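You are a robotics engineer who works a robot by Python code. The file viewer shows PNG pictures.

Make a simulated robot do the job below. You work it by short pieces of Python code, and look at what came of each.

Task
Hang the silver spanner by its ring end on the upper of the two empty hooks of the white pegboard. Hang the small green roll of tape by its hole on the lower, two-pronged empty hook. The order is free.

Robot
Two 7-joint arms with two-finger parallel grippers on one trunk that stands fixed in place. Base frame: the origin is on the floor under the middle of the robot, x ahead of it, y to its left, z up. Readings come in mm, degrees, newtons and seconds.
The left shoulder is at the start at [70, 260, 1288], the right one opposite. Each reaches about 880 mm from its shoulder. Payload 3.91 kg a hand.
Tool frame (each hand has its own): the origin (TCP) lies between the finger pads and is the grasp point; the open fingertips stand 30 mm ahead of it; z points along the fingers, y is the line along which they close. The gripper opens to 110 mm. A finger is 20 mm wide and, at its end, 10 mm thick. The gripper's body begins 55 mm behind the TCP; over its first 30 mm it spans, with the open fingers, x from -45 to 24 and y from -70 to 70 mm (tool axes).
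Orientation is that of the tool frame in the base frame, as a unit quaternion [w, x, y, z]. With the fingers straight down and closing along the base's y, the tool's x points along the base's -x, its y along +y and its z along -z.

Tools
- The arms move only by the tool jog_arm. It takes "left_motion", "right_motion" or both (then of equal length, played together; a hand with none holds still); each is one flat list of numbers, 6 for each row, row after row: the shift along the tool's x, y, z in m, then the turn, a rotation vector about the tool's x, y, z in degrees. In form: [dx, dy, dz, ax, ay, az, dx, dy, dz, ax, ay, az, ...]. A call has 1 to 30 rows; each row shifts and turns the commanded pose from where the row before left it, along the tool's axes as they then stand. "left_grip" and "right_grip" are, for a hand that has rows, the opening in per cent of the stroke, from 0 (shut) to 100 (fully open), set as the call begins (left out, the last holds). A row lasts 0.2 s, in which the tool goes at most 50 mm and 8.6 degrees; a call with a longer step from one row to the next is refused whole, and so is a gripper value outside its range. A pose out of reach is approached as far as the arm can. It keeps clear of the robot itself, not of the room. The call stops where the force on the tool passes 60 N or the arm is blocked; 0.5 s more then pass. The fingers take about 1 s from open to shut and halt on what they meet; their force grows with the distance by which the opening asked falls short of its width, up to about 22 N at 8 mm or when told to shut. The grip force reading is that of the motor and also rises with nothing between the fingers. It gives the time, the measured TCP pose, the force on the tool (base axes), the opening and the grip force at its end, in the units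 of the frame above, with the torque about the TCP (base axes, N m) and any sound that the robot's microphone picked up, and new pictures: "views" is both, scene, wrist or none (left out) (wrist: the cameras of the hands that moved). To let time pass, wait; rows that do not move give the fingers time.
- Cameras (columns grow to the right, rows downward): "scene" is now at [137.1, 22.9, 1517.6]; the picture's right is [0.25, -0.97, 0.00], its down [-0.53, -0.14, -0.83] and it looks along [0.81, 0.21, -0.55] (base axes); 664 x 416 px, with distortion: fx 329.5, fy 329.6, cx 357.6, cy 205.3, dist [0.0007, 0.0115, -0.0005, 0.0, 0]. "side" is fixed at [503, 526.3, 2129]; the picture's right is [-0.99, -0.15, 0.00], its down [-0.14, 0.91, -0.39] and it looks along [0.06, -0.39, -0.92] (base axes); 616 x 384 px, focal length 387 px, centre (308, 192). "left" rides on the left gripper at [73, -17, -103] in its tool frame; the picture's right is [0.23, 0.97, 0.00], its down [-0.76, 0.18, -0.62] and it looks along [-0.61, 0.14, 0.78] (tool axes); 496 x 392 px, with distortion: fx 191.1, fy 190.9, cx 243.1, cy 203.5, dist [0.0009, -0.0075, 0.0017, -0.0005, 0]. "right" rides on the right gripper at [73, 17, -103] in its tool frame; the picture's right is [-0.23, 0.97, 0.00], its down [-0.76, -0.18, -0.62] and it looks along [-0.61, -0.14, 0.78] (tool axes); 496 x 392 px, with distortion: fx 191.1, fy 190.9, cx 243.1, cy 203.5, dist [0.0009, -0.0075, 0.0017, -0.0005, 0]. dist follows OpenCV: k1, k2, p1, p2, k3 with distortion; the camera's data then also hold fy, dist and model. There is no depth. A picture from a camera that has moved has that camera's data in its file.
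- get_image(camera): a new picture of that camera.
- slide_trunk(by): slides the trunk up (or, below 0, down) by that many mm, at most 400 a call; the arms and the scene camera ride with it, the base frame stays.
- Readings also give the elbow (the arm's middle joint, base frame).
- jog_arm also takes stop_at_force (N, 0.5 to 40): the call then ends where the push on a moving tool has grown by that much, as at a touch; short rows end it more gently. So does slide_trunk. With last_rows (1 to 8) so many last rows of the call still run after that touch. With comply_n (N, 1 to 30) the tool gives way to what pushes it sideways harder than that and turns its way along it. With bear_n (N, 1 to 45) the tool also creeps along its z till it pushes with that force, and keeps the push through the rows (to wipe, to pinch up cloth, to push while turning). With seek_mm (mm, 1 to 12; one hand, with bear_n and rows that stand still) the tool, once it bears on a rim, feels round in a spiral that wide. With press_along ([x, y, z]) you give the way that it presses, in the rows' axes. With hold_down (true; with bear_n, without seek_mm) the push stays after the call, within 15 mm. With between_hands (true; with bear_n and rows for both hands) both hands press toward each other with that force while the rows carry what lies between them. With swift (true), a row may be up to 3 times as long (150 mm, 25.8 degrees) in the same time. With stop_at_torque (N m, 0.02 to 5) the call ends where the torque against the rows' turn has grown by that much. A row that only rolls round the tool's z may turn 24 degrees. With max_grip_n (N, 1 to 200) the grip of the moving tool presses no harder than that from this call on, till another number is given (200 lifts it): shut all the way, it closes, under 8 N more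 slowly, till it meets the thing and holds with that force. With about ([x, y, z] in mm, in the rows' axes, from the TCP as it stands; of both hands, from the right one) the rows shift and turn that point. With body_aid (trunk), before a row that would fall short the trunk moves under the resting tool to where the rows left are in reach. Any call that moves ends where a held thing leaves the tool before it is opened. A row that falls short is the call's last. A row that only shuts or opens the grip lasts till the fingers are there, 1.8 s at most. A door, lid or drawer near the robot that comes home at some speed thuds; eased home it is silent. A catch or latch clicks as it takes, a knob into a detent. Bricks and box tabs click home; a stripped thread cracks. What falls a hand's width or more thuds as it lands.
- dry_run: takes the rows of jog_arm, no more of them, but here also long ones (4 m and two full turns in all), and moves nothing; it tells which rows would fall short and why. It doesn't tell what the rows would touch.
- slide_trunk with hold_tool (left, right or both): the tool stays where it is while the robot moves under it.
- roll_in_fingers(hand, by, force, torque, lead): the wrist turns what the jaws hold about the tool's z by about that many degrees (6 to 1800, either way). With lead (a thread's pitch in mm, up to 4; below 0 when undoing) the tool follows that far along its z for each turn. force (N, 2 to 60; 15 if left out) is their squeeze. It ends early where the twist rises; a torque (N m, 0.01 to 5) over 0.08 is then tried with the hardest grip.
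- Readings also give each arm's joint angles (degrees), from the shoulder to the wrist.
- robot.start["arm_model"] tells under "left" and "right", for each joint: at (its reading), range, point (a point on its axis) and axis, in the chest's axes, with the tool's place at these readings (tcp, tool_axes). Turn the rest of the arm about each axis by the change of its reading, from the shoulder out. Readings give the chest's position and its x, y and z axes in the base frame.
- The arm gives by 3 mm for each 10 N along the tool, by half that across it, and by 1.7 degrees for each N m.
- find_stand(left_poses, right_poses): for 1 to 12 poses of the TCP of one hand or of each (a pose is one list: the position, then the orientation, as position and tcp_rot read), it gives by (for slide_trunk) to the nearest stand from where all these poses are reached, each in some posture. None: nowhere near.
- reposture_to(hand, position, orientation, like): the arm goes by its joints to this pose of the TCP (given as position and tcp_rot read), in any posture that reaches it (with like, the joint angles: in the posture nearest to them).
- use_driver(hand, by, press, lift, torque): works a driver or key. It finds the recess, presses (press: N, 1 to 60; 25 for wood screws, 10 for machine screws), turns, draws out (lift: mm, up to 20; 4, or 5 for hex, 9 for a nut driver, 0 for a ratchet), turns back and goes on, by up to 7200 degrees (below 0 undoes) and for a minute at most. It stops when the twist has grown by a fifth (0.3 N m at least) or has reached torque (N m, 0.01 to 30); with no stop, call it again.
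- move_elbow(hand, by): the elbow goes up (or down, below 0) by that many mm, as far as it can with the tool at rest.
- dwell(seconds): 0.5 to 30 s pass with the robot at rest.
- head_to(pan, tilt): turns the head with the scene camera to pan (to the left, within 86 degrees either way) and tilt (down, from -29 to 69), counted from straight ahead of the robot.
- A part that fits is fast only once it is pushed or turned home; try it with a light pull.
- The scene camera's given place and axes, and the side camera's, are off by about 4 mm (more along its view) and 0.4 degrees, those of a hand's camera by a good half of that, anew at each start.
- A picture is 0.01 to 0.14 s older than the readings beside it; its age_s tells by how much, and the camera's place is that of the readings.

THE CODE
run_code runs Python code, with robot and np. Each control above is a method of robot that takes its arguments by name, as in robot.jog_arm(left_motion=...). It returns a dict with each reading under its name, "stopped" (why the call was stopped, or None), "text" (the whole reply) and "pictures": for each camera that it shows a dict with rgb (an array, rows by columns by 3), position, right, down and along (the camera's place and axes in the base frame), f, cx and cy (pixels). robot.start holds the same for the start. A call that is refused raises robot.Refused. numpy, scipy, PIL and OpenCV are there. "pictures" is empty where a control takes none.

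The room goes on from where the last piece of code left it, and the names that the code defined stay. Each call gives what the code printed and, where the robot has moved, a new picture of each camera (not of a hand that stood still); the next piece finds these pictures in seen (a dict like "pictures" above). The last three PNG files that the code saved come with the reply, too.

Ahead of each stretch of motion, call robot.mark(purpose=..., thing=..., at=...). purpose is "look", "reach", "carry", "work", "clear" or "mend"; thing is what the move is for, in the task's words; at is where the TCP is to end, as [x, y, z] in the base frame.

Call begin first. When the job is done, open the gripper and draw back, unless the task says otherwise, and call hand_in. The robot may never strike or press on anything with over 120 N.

Request:
begin()

```text
The code runs in /workdir/runs/start0.
time: 0.0
left_position: [440.1, 258.5, 1446.5]
left_tcp_rot: [0.001, -0.001, 1.0, 0.0]
left_contact_force: [1.3, 0.4, -0.3]
left_torque: [-0.01, -0.01, -0.02]
left_gripper_width: 109.8
left_grip_force: 0.1
left_joint angles: [164.5, 12.1, -144.5, 86.0, -83.6, 71.3, 129.6]
left_elbow: [193.9, 322.9, 1639.7]
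right_position: [314.2, -32.8, 1564.1]
right_tcp_rot: [-0.001, 0.0, 1.0, -0.001]
right_contact_force: [0.5, -0.5, -0.1]
right_torque: [-0.01, -0.02, 0.02]
right_gripper_width: 110.1
right_grip_force: 0.1
right_joint angles: [159.8, 6.2, -116.5, 71.5, 56.3, 115.2, -64.7]
right_elbow: [214.1, -271.2, 1640.7]
trunk travel left (down, up): [-798.0, 142.0]
chest position: [0.8, 0.2, 1287.5]
chest axes: [[1.0, 0.0, -0.0001], [0.0, 1.0, -0.0001], [0.0001, 0.0001, 1.0]]
head pan, tilt: [14.7, 33.5]
at 0 s; pictures: scene, right, left, side
```

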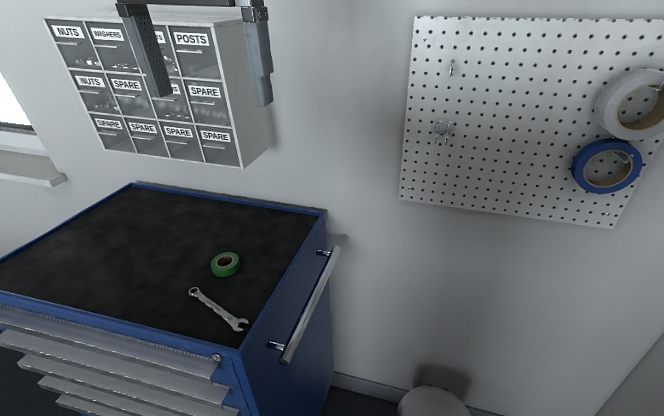

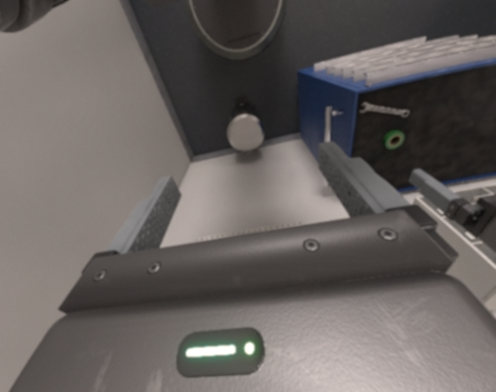

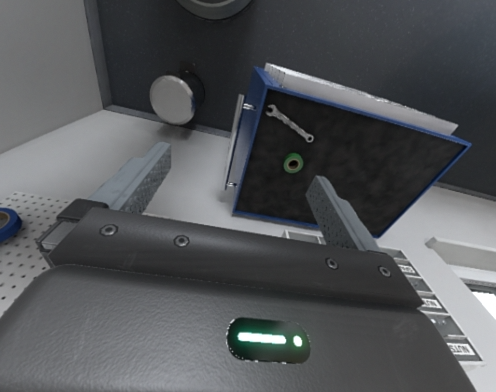

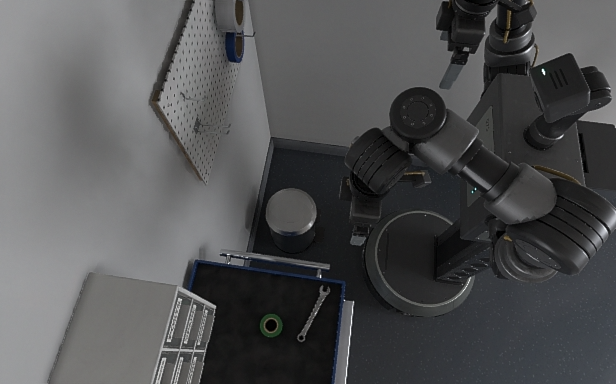

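```python
import cv2, json
from PIL import Image
print(robot.start.keys())
P0=robot.start['pictures']
for k,v in P0.items():
    print(k,{a:(b if a!='rgb' else b.shape) for a,b in v.items()})
print(robot.start['arm_model'])
def crop(p,x0,y0,x1,y1,s,name,grid=True):
    im=p['rgb'] if isinstance(p,dict) else p
    c=np.ascontiguousarray(im[y0:y1,x0:x1]).astype(np.uint8)
    c=cv2.resize(c,None,fx=s,fy=s,interpolation=cv2.INTER_CUBIC)
    if grid:
        st=10 if s>=6 else 20
        for x in range((x0//st+1)*st,x1,st):
            X=int((x-x0+0.5)*s); cv2.line(c,(X,0),(X,8),(255,255,0),1); cv2.putText(c,str(x),(X-12,20),0,0.35,(255,255,0),1)
        for y in range((y0//st+1)*st,y1,st):
            Y=int((y-y0+0.5)*s); cv2.line(c,(0,Y),(8,Y),(255,255,0),1); cv2.putText(c,str(y),(10,Y+4),0,0.35,(255,255,0),1)
    Image.fromarray(c).save(name)
crop(P0['scene'],410,40,490,160,8,'a.png')
crop(P0['scene'],170,235,270,345,8,'b.png')
crop(P0['side'],150,70,250,160,9,'c.png')
```

```text
dict_keys(['stopped', 'text', 'time', 'left_position', 'left_tcp_rot', 'left_contact_force', 'left_torque', 'left_gripper_width', 'left_grip_force', 'left_joint angles', 'left_elbow', 'right_position', 'right_tcp_rot', 'right_contact_force', 'right_torque', 'right_gripper_width', 'right_grip_force', 'right_joint angles', 'right_elbow', 'trunk travel left (down, up)', 'chest position', 'chest axes', 'head pan, tilt', 'pictures', 'arm_model'])
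scene {'position': array([ 137.1,   22.9, 1517.6]), 'right': array([ 0.2533, -0.9674,  0.    ]), 'down': array([-0.5344, -0.14  , -0.8336]), 'along': array([ 0.8064,  0.2111, -0.5524]), 'f': 329.5, 'cx': 357.6, 'cy': 205.3, 'fy': 329.6, 'dist': array([ 0.0007,  0.0115, -0.0005,  0.    ,  0.    ]), 'model': 'radial', 'age_s': 0.04, 'rgb': (416, 664, 3)}
right {'position': array([ 242.3,  -17.2, 1666.4]), 'right': array([0.2274, 0.9739, 0.0021]), 'down': array([ 0.7621, -0.1793,  0.6221]), 'along': array([ 0.6062, -0.1398, -0.7829]), 'f': 191.1, 'cx': 243.1, 'cy': 203.5, 'fy': 190.9, 'dist': array([ 0.0009, -0.0075,  0.0017, -0.0005,  0.    ]), 'model': 'radial', 'age_s': 0.042, 'rgb': (392, 496, 3)}
left {'position': array([ 368.1,  241.2, 1550.7]), 'right': array([-2.273e-01,  9.738e-01, -3.000e-04]), 'down': array([0.7621, 0.1781, 0.6225]), 'along': array([ 0.6063,  0.1413, -0.7826]), 'f': 191.1, 'cx': 243.1, 'cy': 203.5, 'fy': 190.9, 'dist': array([ 0.0009, -0.0075,  0.0017, -0.0005,  0.    ]), 'model': 'radial', 'age_s': 0.022, 'rgb': (392, 496, 3)}
side {'position': array([ 503. ,  526.3, 2129. ]), 'right': array([-0.9891, -0.1474,  0.    ]), 'down': array([-0.1354,  0.9087, -0.3949]), 'along': array([ 0.0582, -0.3906, -0.9187]), 'f': 386.6, 'cx': 308.0, 'cy': 192.0, 'age_s': 0.082, 'rgb': (384, 616, 3)}
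{'left': {'at': [164.47, 12.06, -144.48, 86.03, -83.65, 71.26, 129.56], 'range': [[-66.0, 170.0], [-23.0, 147.0], [-147.0, 147.0], [2.0, 144.0], [-84.0, 84.0], [-115.0, 115.0], [-172.0, 172.0]], 'point': [[69.8, 187.7, 0.1], [69.8, 260.1, 0.1], [99.6, 283.8, 107.1], [194.2, 321.5, 353.5], [393.8, 201.0, 374.7], [440.6, 257.6, 349.8], [440.6, 257.6, 294.8]], 'axis': [[0.0, -1.0, -0.0001], [-0.9635, 0.0, 0.2676], [-0.2617, -0.2089, -0.9423], [0.5143, 0.796, -0.3193], [-0.2045, -0.2477, -0.947], [-0.7709, 0.637, -0.0002], [-0.0002, 0.0, 1.0]], 'slides': [False, False, False, False, False, False, False], 'tcp': [440.6, 257.6, 159.8], 'tool_axes': [[-1.0, 0.0001, -0.0002], [0.0001, 1.0, 0.0], [0.0002, 0.0, -1.0]]}, 'right': {'at': [159.78, 6.21, -116.5, 71.47, 56.28, 115.16, -64.74], 'range': [[-66.0, 170.0], [-23.0, 147.0], [-147.0, 147.0], [2.0, 144.0], [-84.0, 84.0], [-115.0, 115.0], [-172.0, 172.0]], 'point': [[69.8, -187.9, 0.1], [69.8, -260.2, 0.1], [108.8, -272.5, 106.0], [213.8, -273.6, 351.1], [344.3, -97.8, 434.0], [314.4, -34.3, 467.1], [314.4, -34.3, 412.1]], 'axis': [[0.0, -1.0, -0.0001], [0.9384, 0.0, -0.3455], [0.3435, -0.1082, 0.9329], [-0.8231, 0.4436, 0.3545], [0.1819, -0.3853, 0.9047], [-0.9044, -0.4268, 0.0001], [-0.0005, 0.0009, -1.0]], 'slides': [False, False, False, False, False, False, False], 'tcp': [314.3, -34.2, 277.1], 'tool_axes': [[-1.0, 0.0, 0.0005], [0.0, 1.0, 0.0009], [-0.0005, 0.0009, -1.0]]}}
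at 0 s; pictures: a.png, b.png, c.png
```

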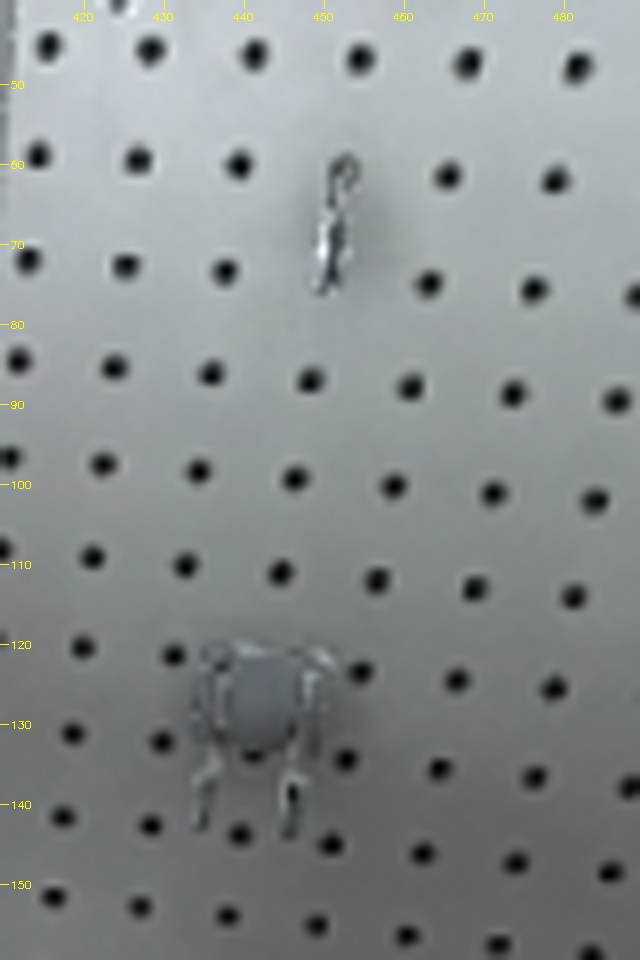

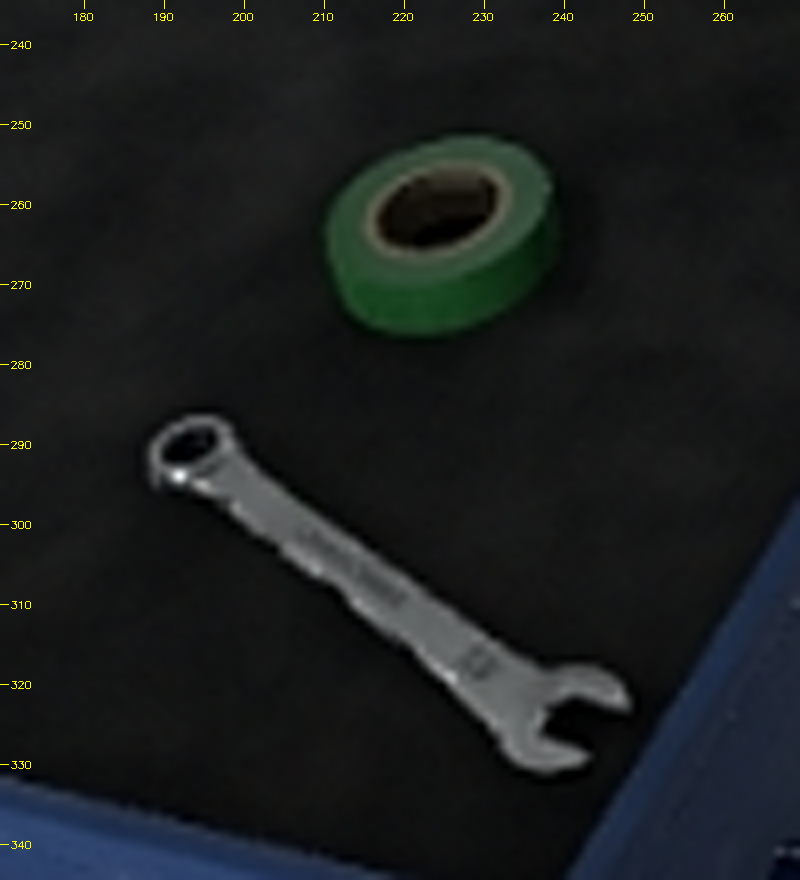

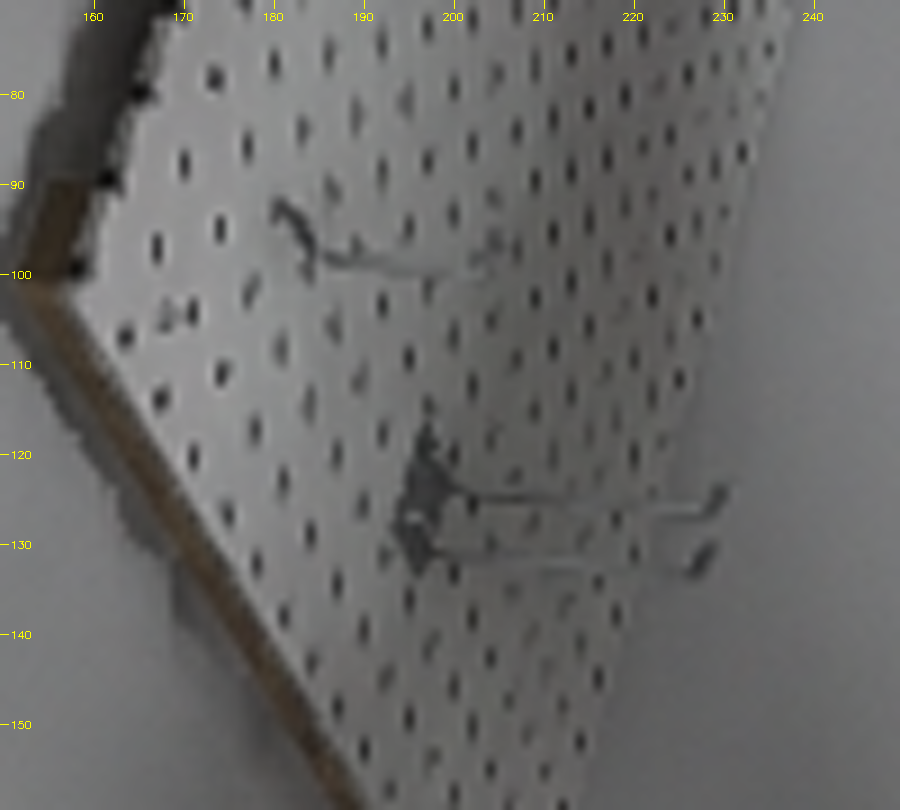

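```python
from scipy.spatial.transform import Rotation as Rot
from scipy.optimize import least_squares
np.set_printoptions(precision=2,suppress=True,linewidth=160)
def Kof(p): return np.array([[p['f'],0,p['cx']],[0,p.get('fy',p['f']),p['cy']],[0,0,1.]])
def Rof(p):
    R=np.array([p['right'],p['down'],p['along']],float).T
    u,s,vt=np.linalg.svd(R); return u@vt
def ray(p,u,v):
    d=np.array(p.get('dist',np.zeros(5)),float)
    x=cv2.undistortPoints(np.array([[[u,v]]],float),Kof(p),d)[0,0]
    r=Rof(p)@np.array([x[0],x[1],1]); return np.array(p['position'],float),r/np.linalg.norm(r)
def proj(p,X):
    X=np.atleast_2d(np.array(X,float)); c=(X-np.array(p['position']))@Rof(p)
    uv,_=cv2.projectPoints(c,np.zeros(3),np.zeros(3),Kof(p),np.array(p.get('dist',np.zeros(5)),float))
    return uv[:,0,:]
def tri(obs):
    A=np.zeros((3,3));b=np.zeros(3)
    for p,u,v in obs:
        o,d=ray(p,u,v);M=np.eye(3)-np.outer(d,d);A+=M;b+=M@o
    X=np.linalg.solve(A,b)
    return X,[ (proj(p,X)[0]-[u,v]).round(1).tolist() for p,u,v in obs]
def onz(p,u,v,z):
    o,d=ray(p,u,v);return o+d*(z-o[2])/d[2]
def avg(cam,n=8):
    ims=[];
    for i in range(n):
        r=robot.get_image(camera=cam); p=r['pictures'][cam]; ims.append(p['rgb'].astype(float))
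    p=dict(p); p['f32']=np.mean(ims,0); p['rgb']=np.clip(p['f32']+.5,0,255).astype(np.uint8); p['sd']=np.std(ims,0).mean(); return p
A0={c:avg(c) for c in ['scene','side','left','right']}
print({c:A0[c]['sd'] for c in A0})
crop(A0['side'],245,270,345,355,9,'a.png')
crop(A0['left'],250,90,330,180,9,'b.png')
crop(A0['side'],170,80,240,145,14,'c.png')
```

```text
{'scene': np.float64(0.7233573297431821), 'side': np.float64(0.6905537470432591), 'left': np.float64(3.126443467914647), 'right': np.float64(3.232259906915792)}
at 0 s; pictures: a.png, b.png, c.png
```

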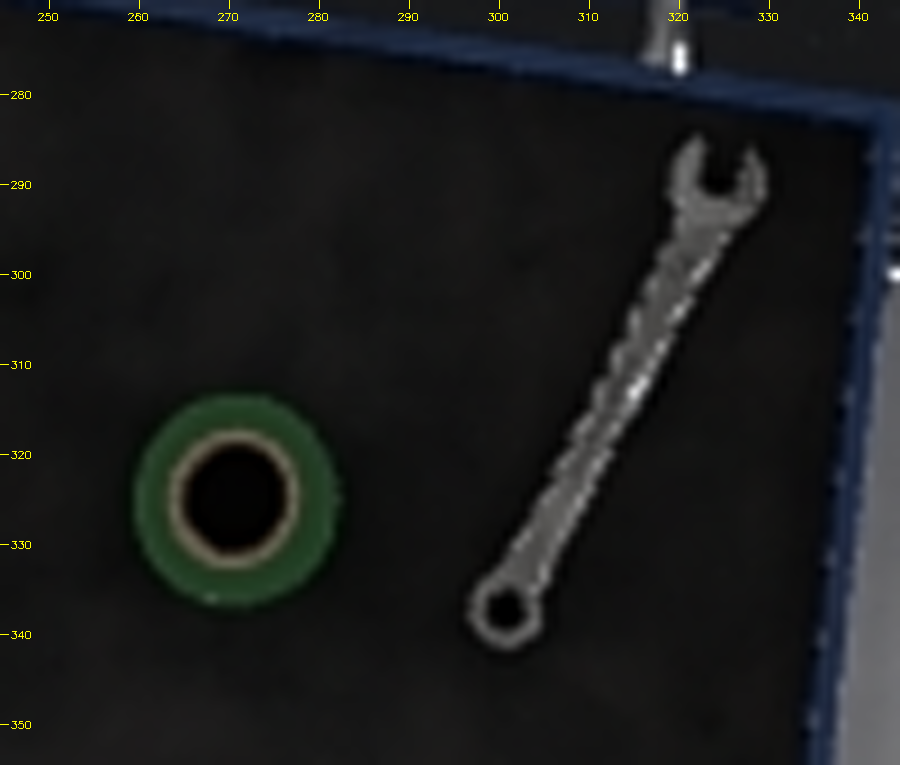

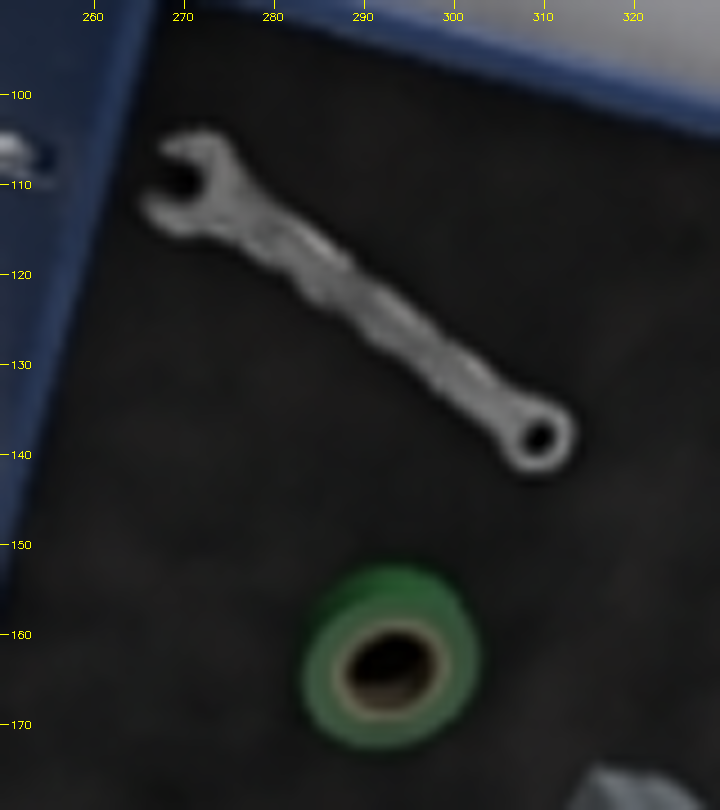

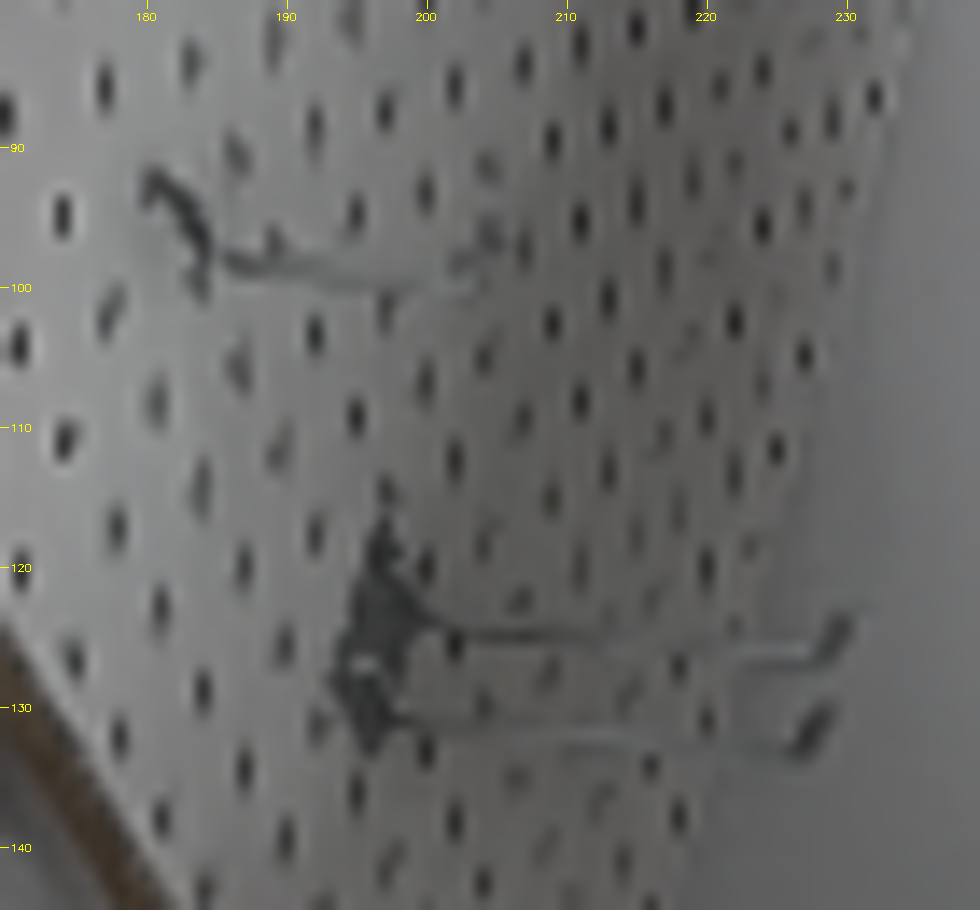

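```python
sc,sd,lf,rt=A0['scene'],A0['side'],A0['left'],A0['right']
print('ring',tri([(sc,193.3,289.8),(sd,300.8,337.2),(lf,309.5,138)]))
print('tape',tri([(sc,224.3,260.6),(sd,270.6,324.8),(lf,293,164)]))
print('jaw',tri([(sc,237.8,324.5),(sd,324.2,291),(lf,271.7,110)]))
print('cartcorner',tri([(sc,239.5,349),(sd,344.5,282),(lf,267.5,85)]))
print('up base top',tri([(sc,452.5,60),(sd,180.5,92.5)]))
print('up tip',tri([(sc,451,68),(sd,204.5,95.5)]))
print('up bend',tri([(sc,450,75.5),(sd,203,100)]))
print('lo tipL',tri([(sc,435,136.5),(sd,228.3,130)]))
print('lo tipR',tri([(sc,446,137.5),(sd,229.7,123.7)]))
print('lo bendL',tri([(sc,434.5,142.5),(sd,226.7,133)]))
print('lo bendR',tri([(sc,445.7,143.5),(sd,228.3,126.6)]))
print('board TL',tri([(sc,415,15.5),(sd,157,102)]))
print('board BL',tri([(sc,399.5,198),(sd,206,183)]))
crop(sc,380,0,664,240,4,'a.png')
crop(sd,140,0,280,200,5,'b.png')
crop(sc,425,50,475,150,10,'c.png')
```

```text
ring (array([523.19, 480.75, 979.35]), [[2.9, -1.2], [2.4, 2.2], [-0.7, 1.0]])
tape (array([611.87, 462.18, 987.38]), [[2.6, -0.9], [2.2, 2.4], [-0.6, 0.9]])
jaw (array([475.35, 345.99, 972.52]), [[3.3, -1.9], [2.2, 2.4], [-0.7, 0.7]])
cartcorner (array([421.43, 312.38, 983.14]), [[0.9, -1.2], [1.8, 2.0], [-2.0, 1.3]])
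up base top (array([ 876.74,   15.81, 1397.13]), [[2.0, -1.4], [0.1, 2.0]])
up tip (array([ 820.71,   15.34, 1393.55]), [[2.9, -2.0], [0.1, 2.7]])
up bend (array([ 828.14,   15.98, 1377.91]), [[2.3, -1.6], [0.1, 2.1]])
lo tipL (array([ 785.02,   26.26, 1270.9 ]), [[3.0, -1.8], [0.4, 2.6]])
lo tipR (array([ 786.61,    5.38, 1269.82]), [[2.7, -1.5], [0.3, 2.2]])
lo bendL (array([ 792.49,   25.99, 1254.88]), [[2.8, -1.6], [0.4, 2.4]])
lo bendR (array([ 793.69,    4.4 , 1253.94]), [[2.4, -1.3], [0.2, 2.0]])
board TL (array([ 878.99,   98.78, 1472.78]), [[1.8, -1.4], [0.2, 2.0]])
board BL (array([ 878.05,   95.44, 1058.13]), [[2.8, -1.5], [0.8, 2.6]])
at 0 s; pictures: a.png, b.png, c.png
```

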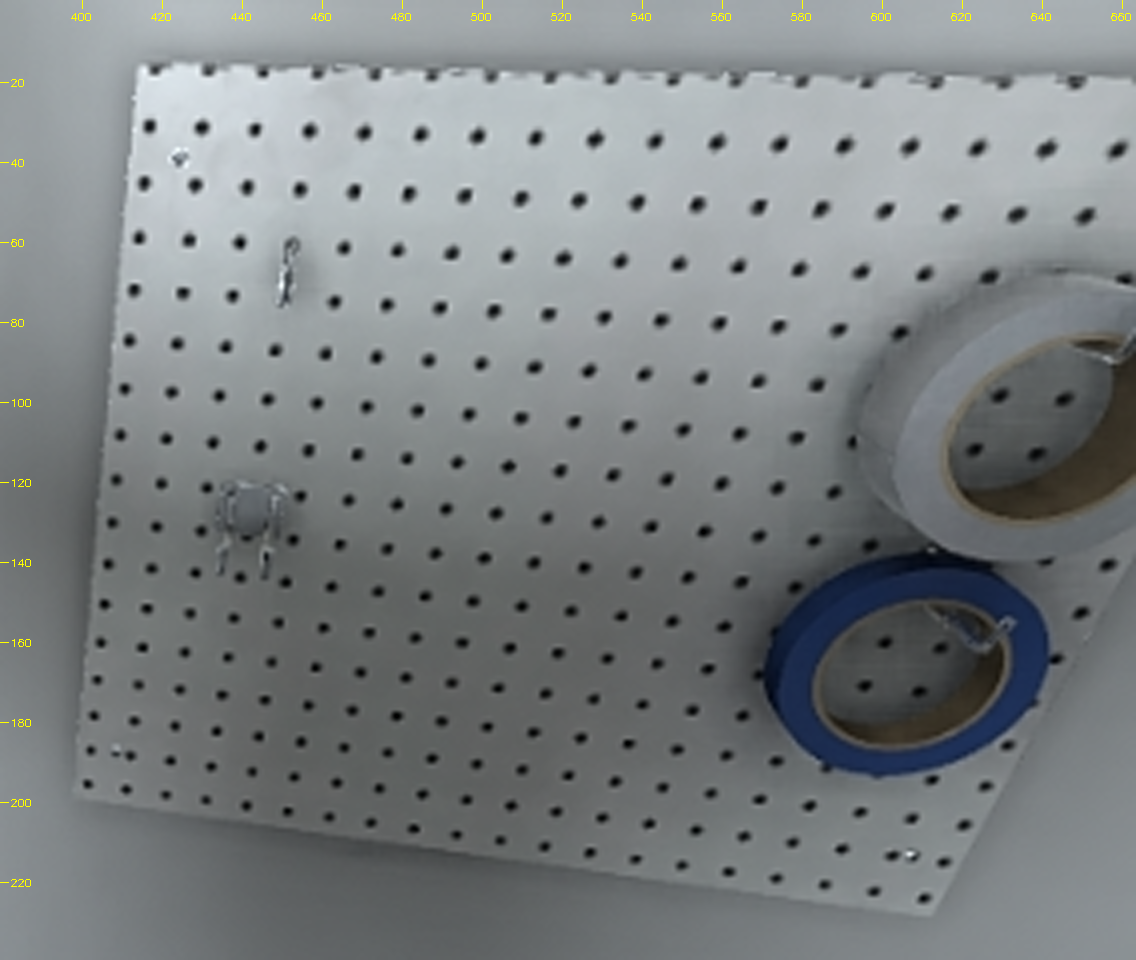

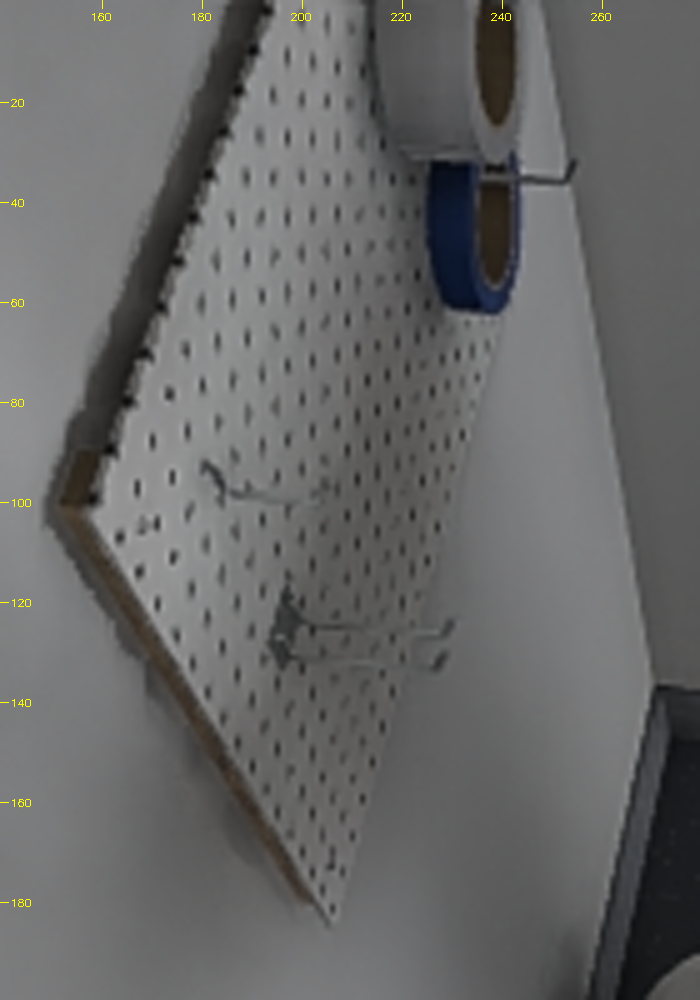

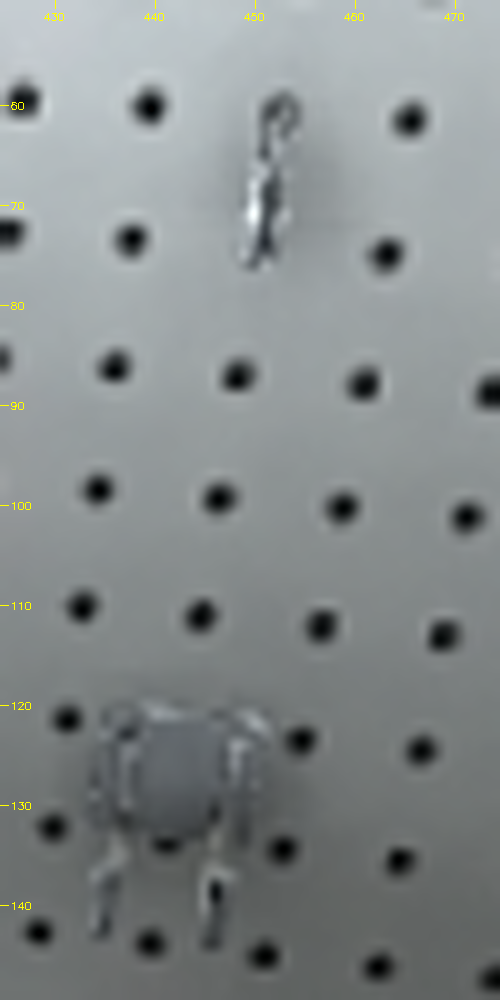

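```python
from scipy import ndimage as ndi
def blobs(p,roi,s1=1.0,s2=3.0,thr=8):
    g=(p['f32'] if 'f32' in p else p['rgb'].astype(float)).mean(2)
    d=ndi.gaussian_filter(g,s2)-ndi.gaussian_filter(g,s1)
    mx=(d==ndi.maximum_filter(d,5))&(d>thr)
    out=[]
    for y,x in zip(*np.nonzero(mx)):
        if roi[0]<=x<roi[2] and roi[1]<=y<roi[3] and 3<x<g.shape[1]-4 and 3<y<g.shape[0]-4:
            w=np.clip(d[y-3:y+4,x-3:x+4]-0.3*d[y,x],0,None); yy,xx=np.mgrid[-3:4,-3:4]
            out.append((x+(w*xx).sum()/w.sum(),y+(w*yy).sum()/w.sum()))
    return np.array(out)
B=blobs(sc,(395,22,664,230))
# grid idx: i column to right (0 = leftmost), j row down (0 = top edge row)
seed={(0,1):(417,31),(0,2):(415.6,45.2),(5,2):(481.6,47.8),(0,8):(408.8,119.2),(5,7):(468.8,113),(3,2):(454.5,46.8)}
H,_=cv2.findHomography(np.array(list(seed.keys()),float),np.array(list(seed.values()),float))
for rng in (8,11,14,22):
    G=np.array([(i,j) for i in range(0,min(rng,20)) for j in range(1,min(rng,17))],float)
    uv=cv2.perspectiveTransform(G[None],H)[0]
    D=np.linalg.norm(uv[:,None]-B[None],axis=2); k=D.argmin(1); ok=D.min(1)<(2 if rng<20 else 0.9)
    H,_=cv2.findHomography(G[ok],B[k[ok]],cv2.RANSAC,0.8)
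    print(rng,ok.sum(),np.median(D.min(1)[ok]))
Gs,Bs=G[ok],B[k[ok]]
for pitch in (25.4,):
    obj=np.c_[np.zeros(len(Gs)),-Gs[:,0]*pitch,-Gs[:,1]*pitch]
    _,rv,tv=cv2.solvePnP(obj,Bs,Kof(sc),sc['dist'])
    e=cv2.projectPoints(obj,rv,tv,Kof(sc),sc['dist'])[0][:,0]-Bs
    Rb=Rof(sc)@cv2.Rodrigues(rv)[0]; tb=Rof(sc)@tv[:,0]+sc['position']
    print(e.std(0),Rot.from_matrix(Rb).as_rotvec(degrees=True),tb, tb+Rb@[0,-3*pitch,-3*pitch])
crop(rt,340,80,430,160,9,'a.png')
crop(lf,0,170,80,310,7,'b.png')
crop(sc,100,0,290,120,6,'c.png')
```

```text
8 56 0.20510971665462902
11 109 0.06709099292293053
14 181 0.08023856438720406
22 269 0.09968192160989003
[0.1  0.08] [ 0.34 -0.04  0.19] [ 873.29   94.84 1469.94] [ 873.59   19.09 1393.3 ]
at 0 s; pictures: a.png, b.png, c.png
```

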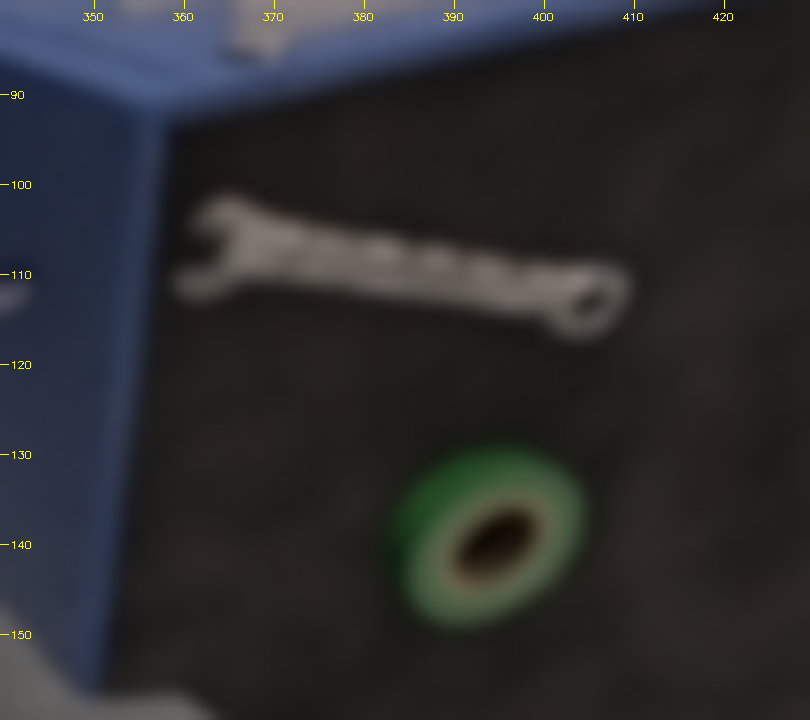

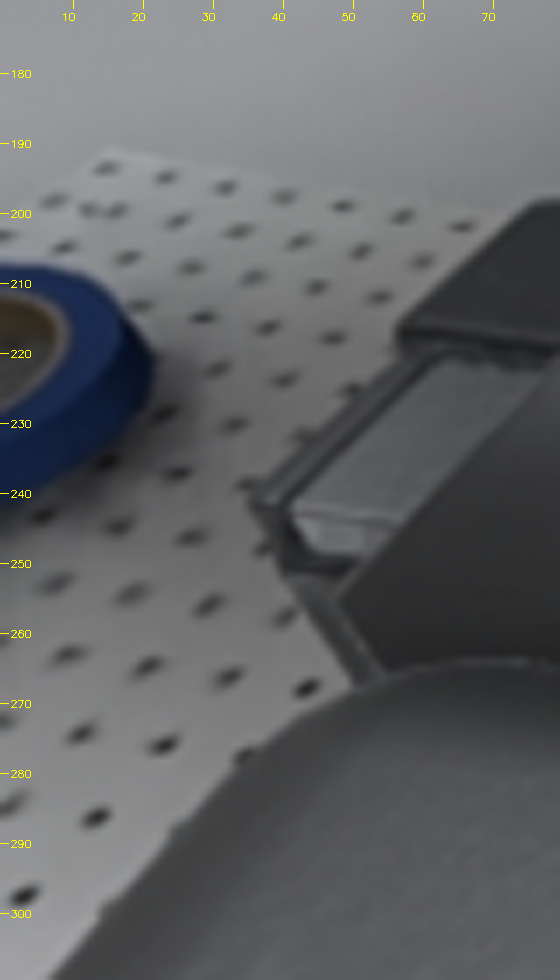

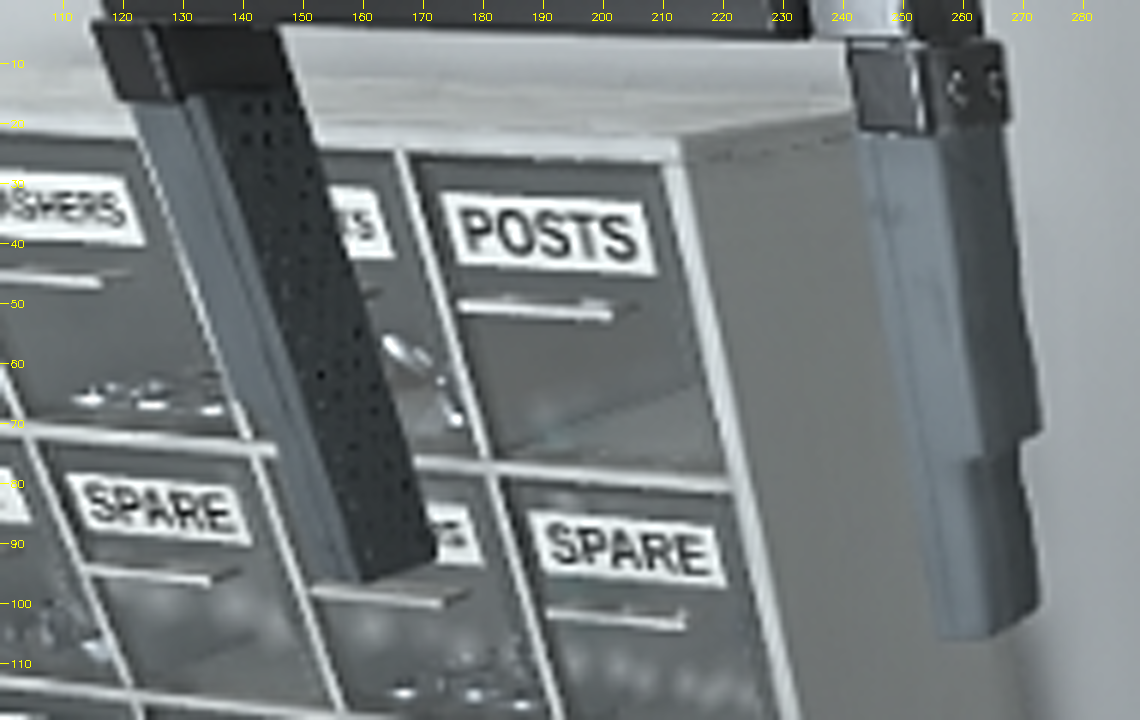

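```python
def Rq(q): return Rot.from_quat([q[1],q[2],q[3],q[0]]).as_matrix()
def qR(R):
    q=Rot.from_matrix(R).as_quat(); return [float(q[3]),float(q[0]),float(q[1]),float(q[2])]
def pose(r,h='left'): return np.array(r[h+'_position'],float),Rq(r[h+'_tcp_rot'])
def over(p,pts,x0,y0,x1,y1,s,name,lines=(),gain=1.0,px=None):
    im=np.clip((p['f32'] if 'f32' in p else p['rgb'])*gain,0,255).astype(np.uint8)
    crop(im,x0,y0,x1,y1,s,name)
    c=np.array(Image.open(name))
    f=lambda uv:(int(round((uv[0]-x0+.5)*s)),int(round((uv[1]-y0+.5)*s)))
    if len(pts):
        for uv in proj(p,pts): cv2.circle(c,f(uv),2,(255,0,0),-1)
    if px is not None:
        for uv in px: cv2.circle(c,f(uv),2,(0,255,255),-1)
    for L in lines:
        uv=proj(p,L)
        for a,b in zip(uv[:-1],uv[1:]): cv2.line(c,f(a),f(b),(255,0,0),1)
    Image.fromarray(c).save(name)
p0,R0=pose(robot.start)
tips=np.array([[x,y,30] for x in(-10,10) for y in(-65,-55,55,65)],float)
W=p0+tips@R0.T
print(np.c_[tips,proj(sc,W),proj(lf,W)])
GA=np.array([(i,j) for i in range(20) for j in range(17)],float)
WA=tb+np.c_[np.zeros(len(GA)),-GA[:,0]*25.4,-GA[:,1]*25.4]@Rb.T
over(lf,np.r_[W,WA],0,120,360,320,4,'a.png')
over(sd,WA,140,0,260,200,6,'b.png',gain=1.5)
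over(sd,W,330,160,390,260,9,'c.png',gain=2)
```

```text
[[-10.   -65.    30.   275.52 102.82 159.15 165.72]
 [-10.   -55.    30.   266.8  102.1  172.38 168.3 ]
 [-10.    55.    30.   177.14  94.67 303.13 194.05]
 [-10.    65.    30.   169.5   94.02 313.81 196.17]
 [ 10.   -65.    30.   266.45 108.56 158.06 140.98]
 [ 10.   -55.    30.   257.36 107.78 172.45 144.04]
 [ 10.    55.    30.   164.15  99.61 313.48 174.26]
 [ 10.    65.    30.   156.23  98.9  324.89 176.72]]
at 0 s; pictures: a.png, b.png, c.png
```

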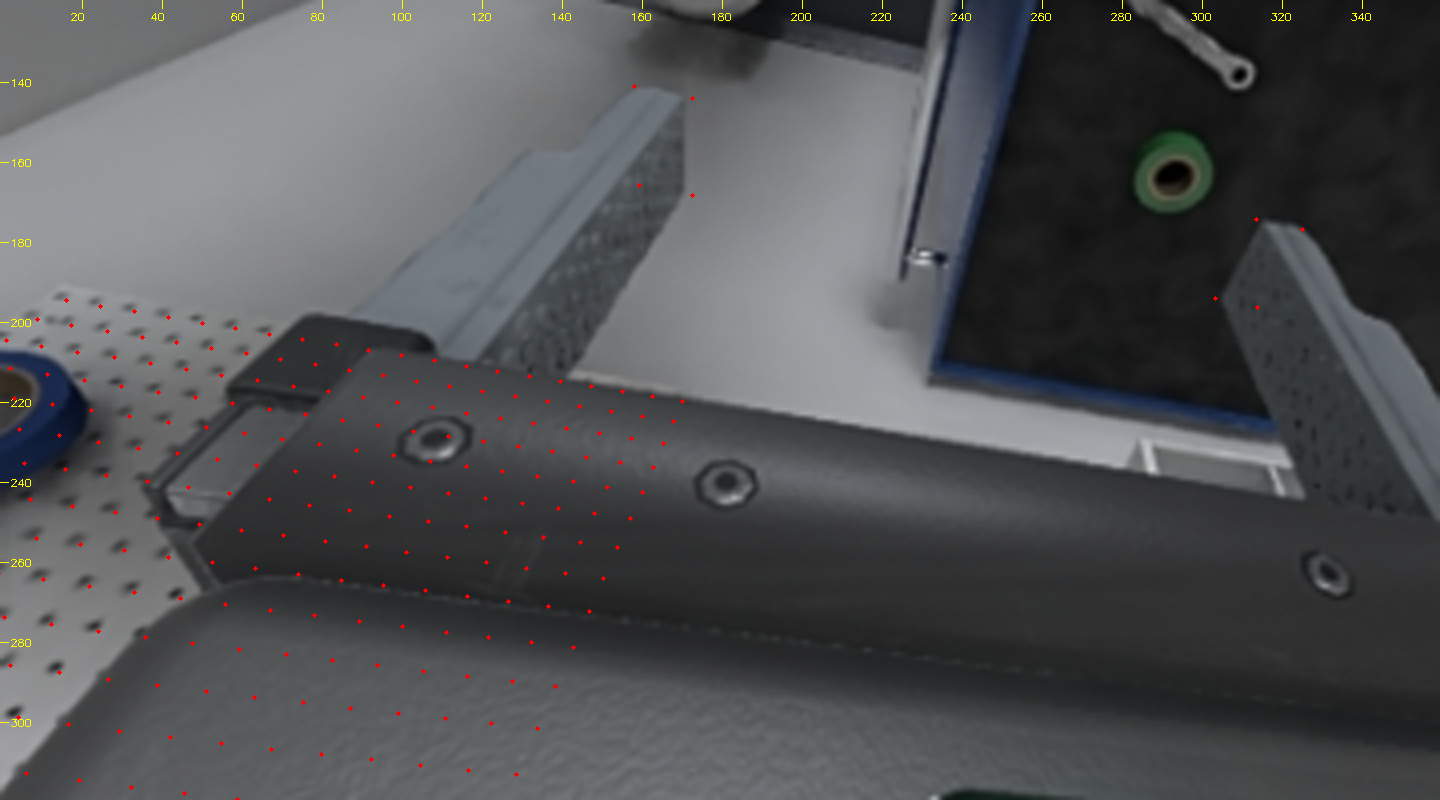

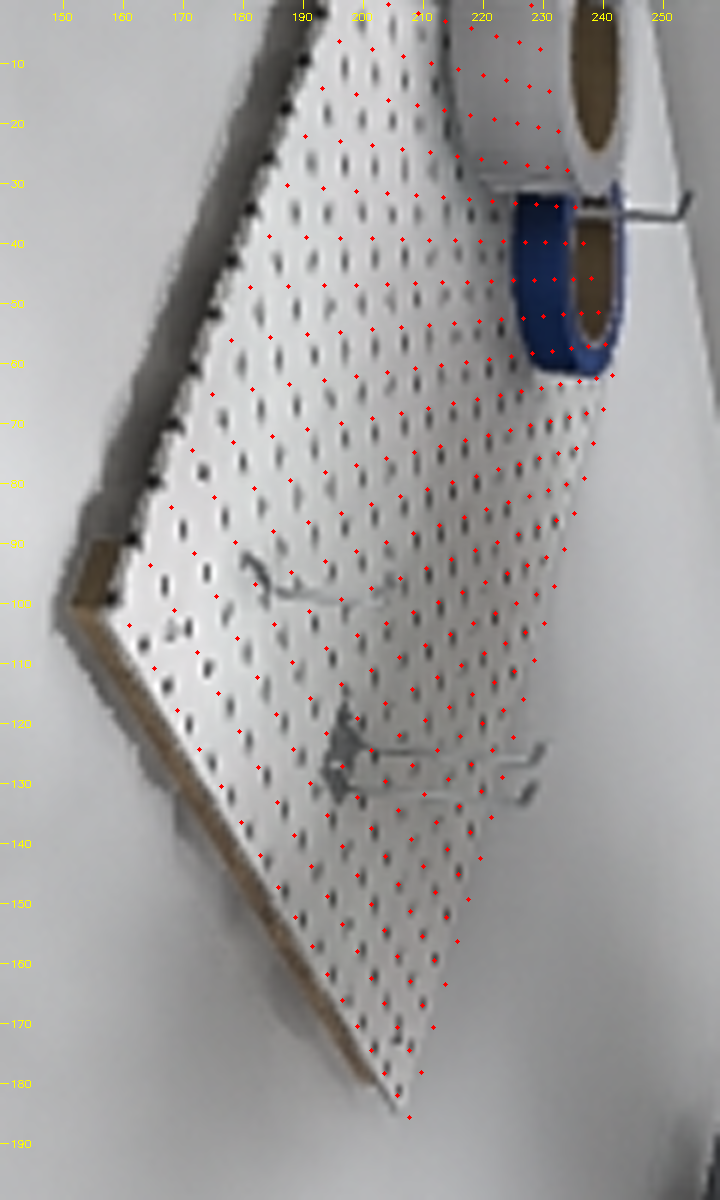

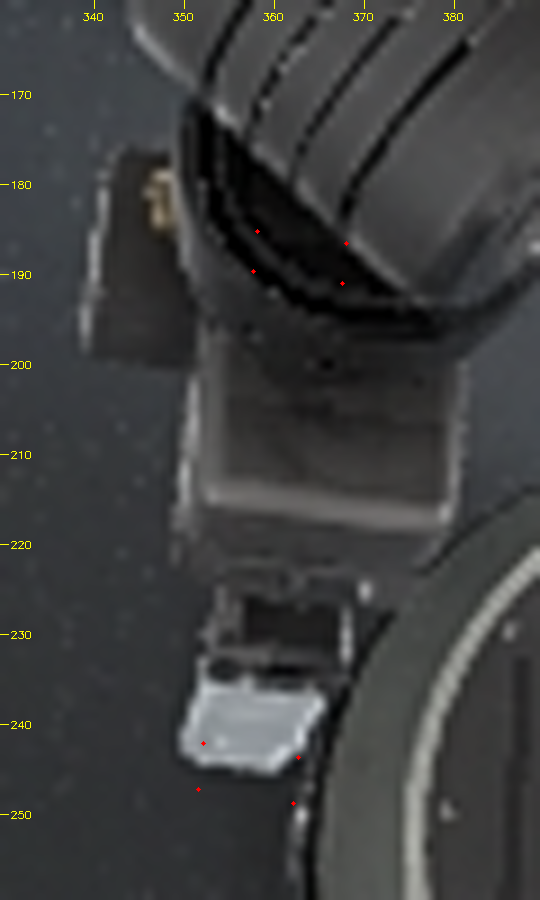

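```python
CAMS=['scene','side','left','right']
SIG={'scene':(3,0.35),'side':(3,0.35),'left':(1.7,0.2),'right':(1.7,0.2)}
CE={c:np.zeros(6) for c in CAMS}
for c in CAMS: A0[c]['cam']=c
def cor(p,ce=None):
    e=(ce or CE)[p['cam']]; R=Rof(p); q=dict(p)
    q['position']=np.array(p['position'])+R@e[:3]
    R2=R@Rot.from_rotvec(e[3:],degrees=True).as_matrix()
    q['right'],q['down'],q['along']=R2.T; return q
BP=np.array([873.3,94.8,1470,0.0])
def gridW(G,bp=None):
    bp=BP if bp is None else bp
    return bp[:3]+np.c_[np.zeros(len(G)),-G[:,0]*25.4,-G[:,1]*25.4]@Rot.from_euler('z',bp[3],degrees=True).as_matrix().T
def match(p,B,shift=(0,0),tol=1.5,pc=None):
    uv=proj(pc or p,gridW(GA))+shift
    D=np.linalg.norm(uv[:,None]-B[None],axis=2);k=D.argmin(1);ok=(D.min(1)<tol)&(GA[:,1]>0)
    return GA[ok],B[k[ok]]
Bl=blobs(lf,(0,188,70,305),thr=3); uv=proj(lf,WA)+[-1,-1]
D=np.linalg.norm(uv[:,None]-Bl[None],axis=2);k=D.argmin(1);ok=D.min(1)<1.0; Gl,Bl=GA[ok],Bl[k[ok]]
Bd=blobs(sd,(160,0,240,182),s1=0.8,s2=2,thr=3); uv=proj(sd,WA)+[-1.8,-4.2]
D=np.linalg.norm(uv[:,None]-Bd[None],axis=2);k=D.argmin(1);ok=(D.min(1)<1.0)&(GA[:,1]>0); Gd,Bd=GA[ok],Bd[k[ok]]
print(len(Gl),len(Gd))
GO=[(sc,Gs,Bs,0.3),(lf,Gl,Bl,0.4),(sd,Gd,Bd,0.6)]
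PO={'ring':[(sc,193.3,289.8),(sd,300.8,337.2),(lf,309.5,138),(rt,405,112.7)],
    'tape':[(sc,224.3,260.6),(sd,270.6,324.8),(lf,293,164),(rt,394.6,140.2)],
    'jaw':[(sc,237.8,324.0),(sd,324.2,291),(lf,271.7,110)]}
# finger corners: (pic, tool pose, x, side, extra y, u, v)
FO=[(sc,(p0,R0),10,1,55,159.5,96.3),(sc,(p0,R0),-10,1,55,172.5,92.3),(sc,(p0,R0),10,-1,55,255.8,105.3),
    (lf,(p0,R0),10,-1,55,170.7,143.5),(lf,(p0,R0),-10,-1,55,170.5,167.5),(lf,(p0,R0),10,1,55,315.5,174.5),(lf,(p0,R0),-10,1,55,304.7,194)]
def BA(GO,PO,FO,verbose=True):
    global CE,BP,PT,DG
    names=list(PO); X0=[tri([(cor(p),u,v) for p,u,v in PO[n]])[0] for n in names]
    x0=np.r_[np.concatenate([CE[c] for c in CAMS]),BP,1.5,np.ravel(X0)]
    def un(x): return {c:x[6*i:6*i+6] for i,c in enumerate(CAMS)},x[24:28],x[28],x[29:].reshape(-1,3)
    def res(x,pr=False):
        ce,bp,dg,X=un(x); r=[]
        for c in CAMS: r+=[ce[c][:3]/SIG[c][0]/np.array([1,1,1.5]),ce[c][3:]/SIG[c][1]]
        r.append([(dg-1.5)/1,bp[3]/1.0])
        for p,G,Bb,s in GO:
            e=proj(cor(p,ce),gridW(G,bp))-Bb; r.append(e.ravel()/s)
            if pr: print('grid',p['cam'],len(G),e.mean(0),e.std(0))
        for n,Xi in zip(names,X):
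            e=np.array([proj(cor(p,ce),Xi)[0]-[u,v] for p,u,v in PO[n]]); r.append(e.ravel()/0.4)
            if pr: print(n,Xi,e.round(1).tolist())
        for p,(pp,RR),xx,sg,hy,u,v in FO:
            e=proj(cor(p,ce),pp+RR@[xx,sg*(hy+dg),30])[0]-[u,v]; r.append(e/0.7)
            if pr: print('fing',p['cam'],e)
        return np.concatenate(r)
    s=least_squares(res,x0,loss='soft_l1')
    CE,BP,DG,X=un(s.x); PT=dict(zip(names,X))
    if verbose: res(s.x,True)
    C=np.linalg.inv(s.jac.T@s.jac)
    print(CE,BP,DG,'sd board',np.sqrt(np.diag(C))[24:32])
BA(GO,PO,FO)
s_,d_=cor(sc),cor(sd)
HK={}
for n,a,b in [('up base top',(452.5,60),(180.5,92.5)),('up tip',(451,68),(204.5,95.5)),('up bend',(450,75.5),(203,100)),('lo tipL',(435,136.5),(228.3,130)),('lo tipR',(446,137.5),(229.7,123.7)),('lo bendL',(434.5,142.5),(226.7,133)),('lo bendR',(445.7,143.5),(228.3,126.6)),
   ('cab FBR',(244,168),(206,351)),('cab FTR',(213,23),(178,286)),('cartFR',(239,349),(345,282)),('cartBR',(327,210),(194,260))]:
    HK[n]=tri([(s_,*a),(d_,*b)]);print(n,HK[n])
def ony(p,u,v,y):
    o,d=ray(p,u,v);return o+d*(y-o[1])/d[1]
def onx(p,u,v,x):
    o,d=ray(p,u,v);return o+d*(x-o[0])/d[0]
yh=gridW(np.array([[3.,3]]))[0];print(yh)
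for uv in [(185.5,98),(192,99.2),(198,99.8),(203,100),(204.5,95.5)]: print(ony(d_,*uv,yh[1]))
for uv in [(200,124.2),(208,124.9),(228.3,126.6),(229.7,123.7)]: print(ony(d_,*uv,yh[1]-11))
```

```text
42 172
grid scene 269 [ 0. -0.] [0.1  0.08]
grid left 42 [0.   0.01] [0.18 0.17]
grid side 172 [ 0.01 -0.  ] [0.28 0.27]
ring [523.5  484.04 969.85] [[-0.1, 0.2], [0.0, -0.1], [-0.0, 0.1], [0.1, 0.1]]
tape [612.65 464.78 979.18] [[-0.1, -0.1], [0.0, 0.0], [-0.1, 0.0], [-0.1, -0.1]]
jaw [474.75 347.88 964.81] [[0.2, -0.1], [-0.0, 0.1], [0.2, -0.2]]
fing scene [-0.03  0.36]
fing scene [ 0.21 -0.49]
fing scene [-0.01  0.2 ]
fing left [-0.11 -0.27]
fing left [0.16 0.09]
fing left [-0.1   0.04]
fing left [0.19 0.29]
{'scene': array([ 0.98,  0.83,  0.97, -0.13,  0.29, -0.18]), 'side': array([-0.75,  0.58, -2.2 , -0.41,  0.35, -0.04]), 'left': array([ 0.22, -0.  ,  0.15, -0.05, -0.11, -0.13]), 'right': array([-0.13,  0.19,  0.55, -0.04, -0.06,  0.03])} [ 874.01   91.93 1467.75    0.04] 1.4155923076755814 sd board [0.91 1.2  0.7  0.15 0.37 1.25 1.18 1.83]
up base top (array([ 873.09,   15.94, 1393.33]), [[-0.0, 0.0], [-0.0, -0.0]])
up tip (array([ 816.97,   15.51, 1389.9 ]), [[0.8, -0.6], [0.0, 0.7]])
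up bend (array([ 824.34,   16.18, 1374.29]), [[0.2, -0.1], [0.0, 0.2]])
lo tipL (array([ 780.99,   26.56, 1267.51]), [[0.6, -0.4], [0.1, 0.5]])
lo tipR (array([ 782.32,    5.79, 1266.63]), [[0.2, -0.1], [0.0, 0.2]])
lo bendL (array([ 788.43,   26.3 , 1251.49]), [[0.4, -0.2], [0.0, 0.3]])
lo bendR (array([ 789.34,    4.83, 1250.77]), [[-0.1, 0.0], [-0.0, -0.1]])
cab FBR (array([ 769.34,  522.25, 1121.85]), [[-16.4, 4.9], [-7.6, -15.7]])
cab FTR (array([ 736.56,  451.1 , 1456.7 ]), [[-0.6, 0.2], [-0.3, -0.6]])
cartFR (array([419.65, 312.75, 975.91]), [[-1.5, 0.9], [-0.6, -0.7]])
cartBR (array([881.08, 309.68, 968.99]), [[-1.9, 0.9], [-0.8, -1.8]])
[ 874.06   15.73 1391.55]
[ 867.1    15.73 1373.41]
[ 851.75   15.73 1371.89]
[ 837.02   15.73 1372.57]
[ 824.46   15.73 1374.36]
[ 816.2    15.73 1393.15]
[ 868.28    4.73 1243.67]
[ 845.86    4.73 1245.46]
[ 789.43    4.73 1250.36]
[ 782.76    4.73 1265.89]
at 0 s; pictures: none, as the robot has not moved
```

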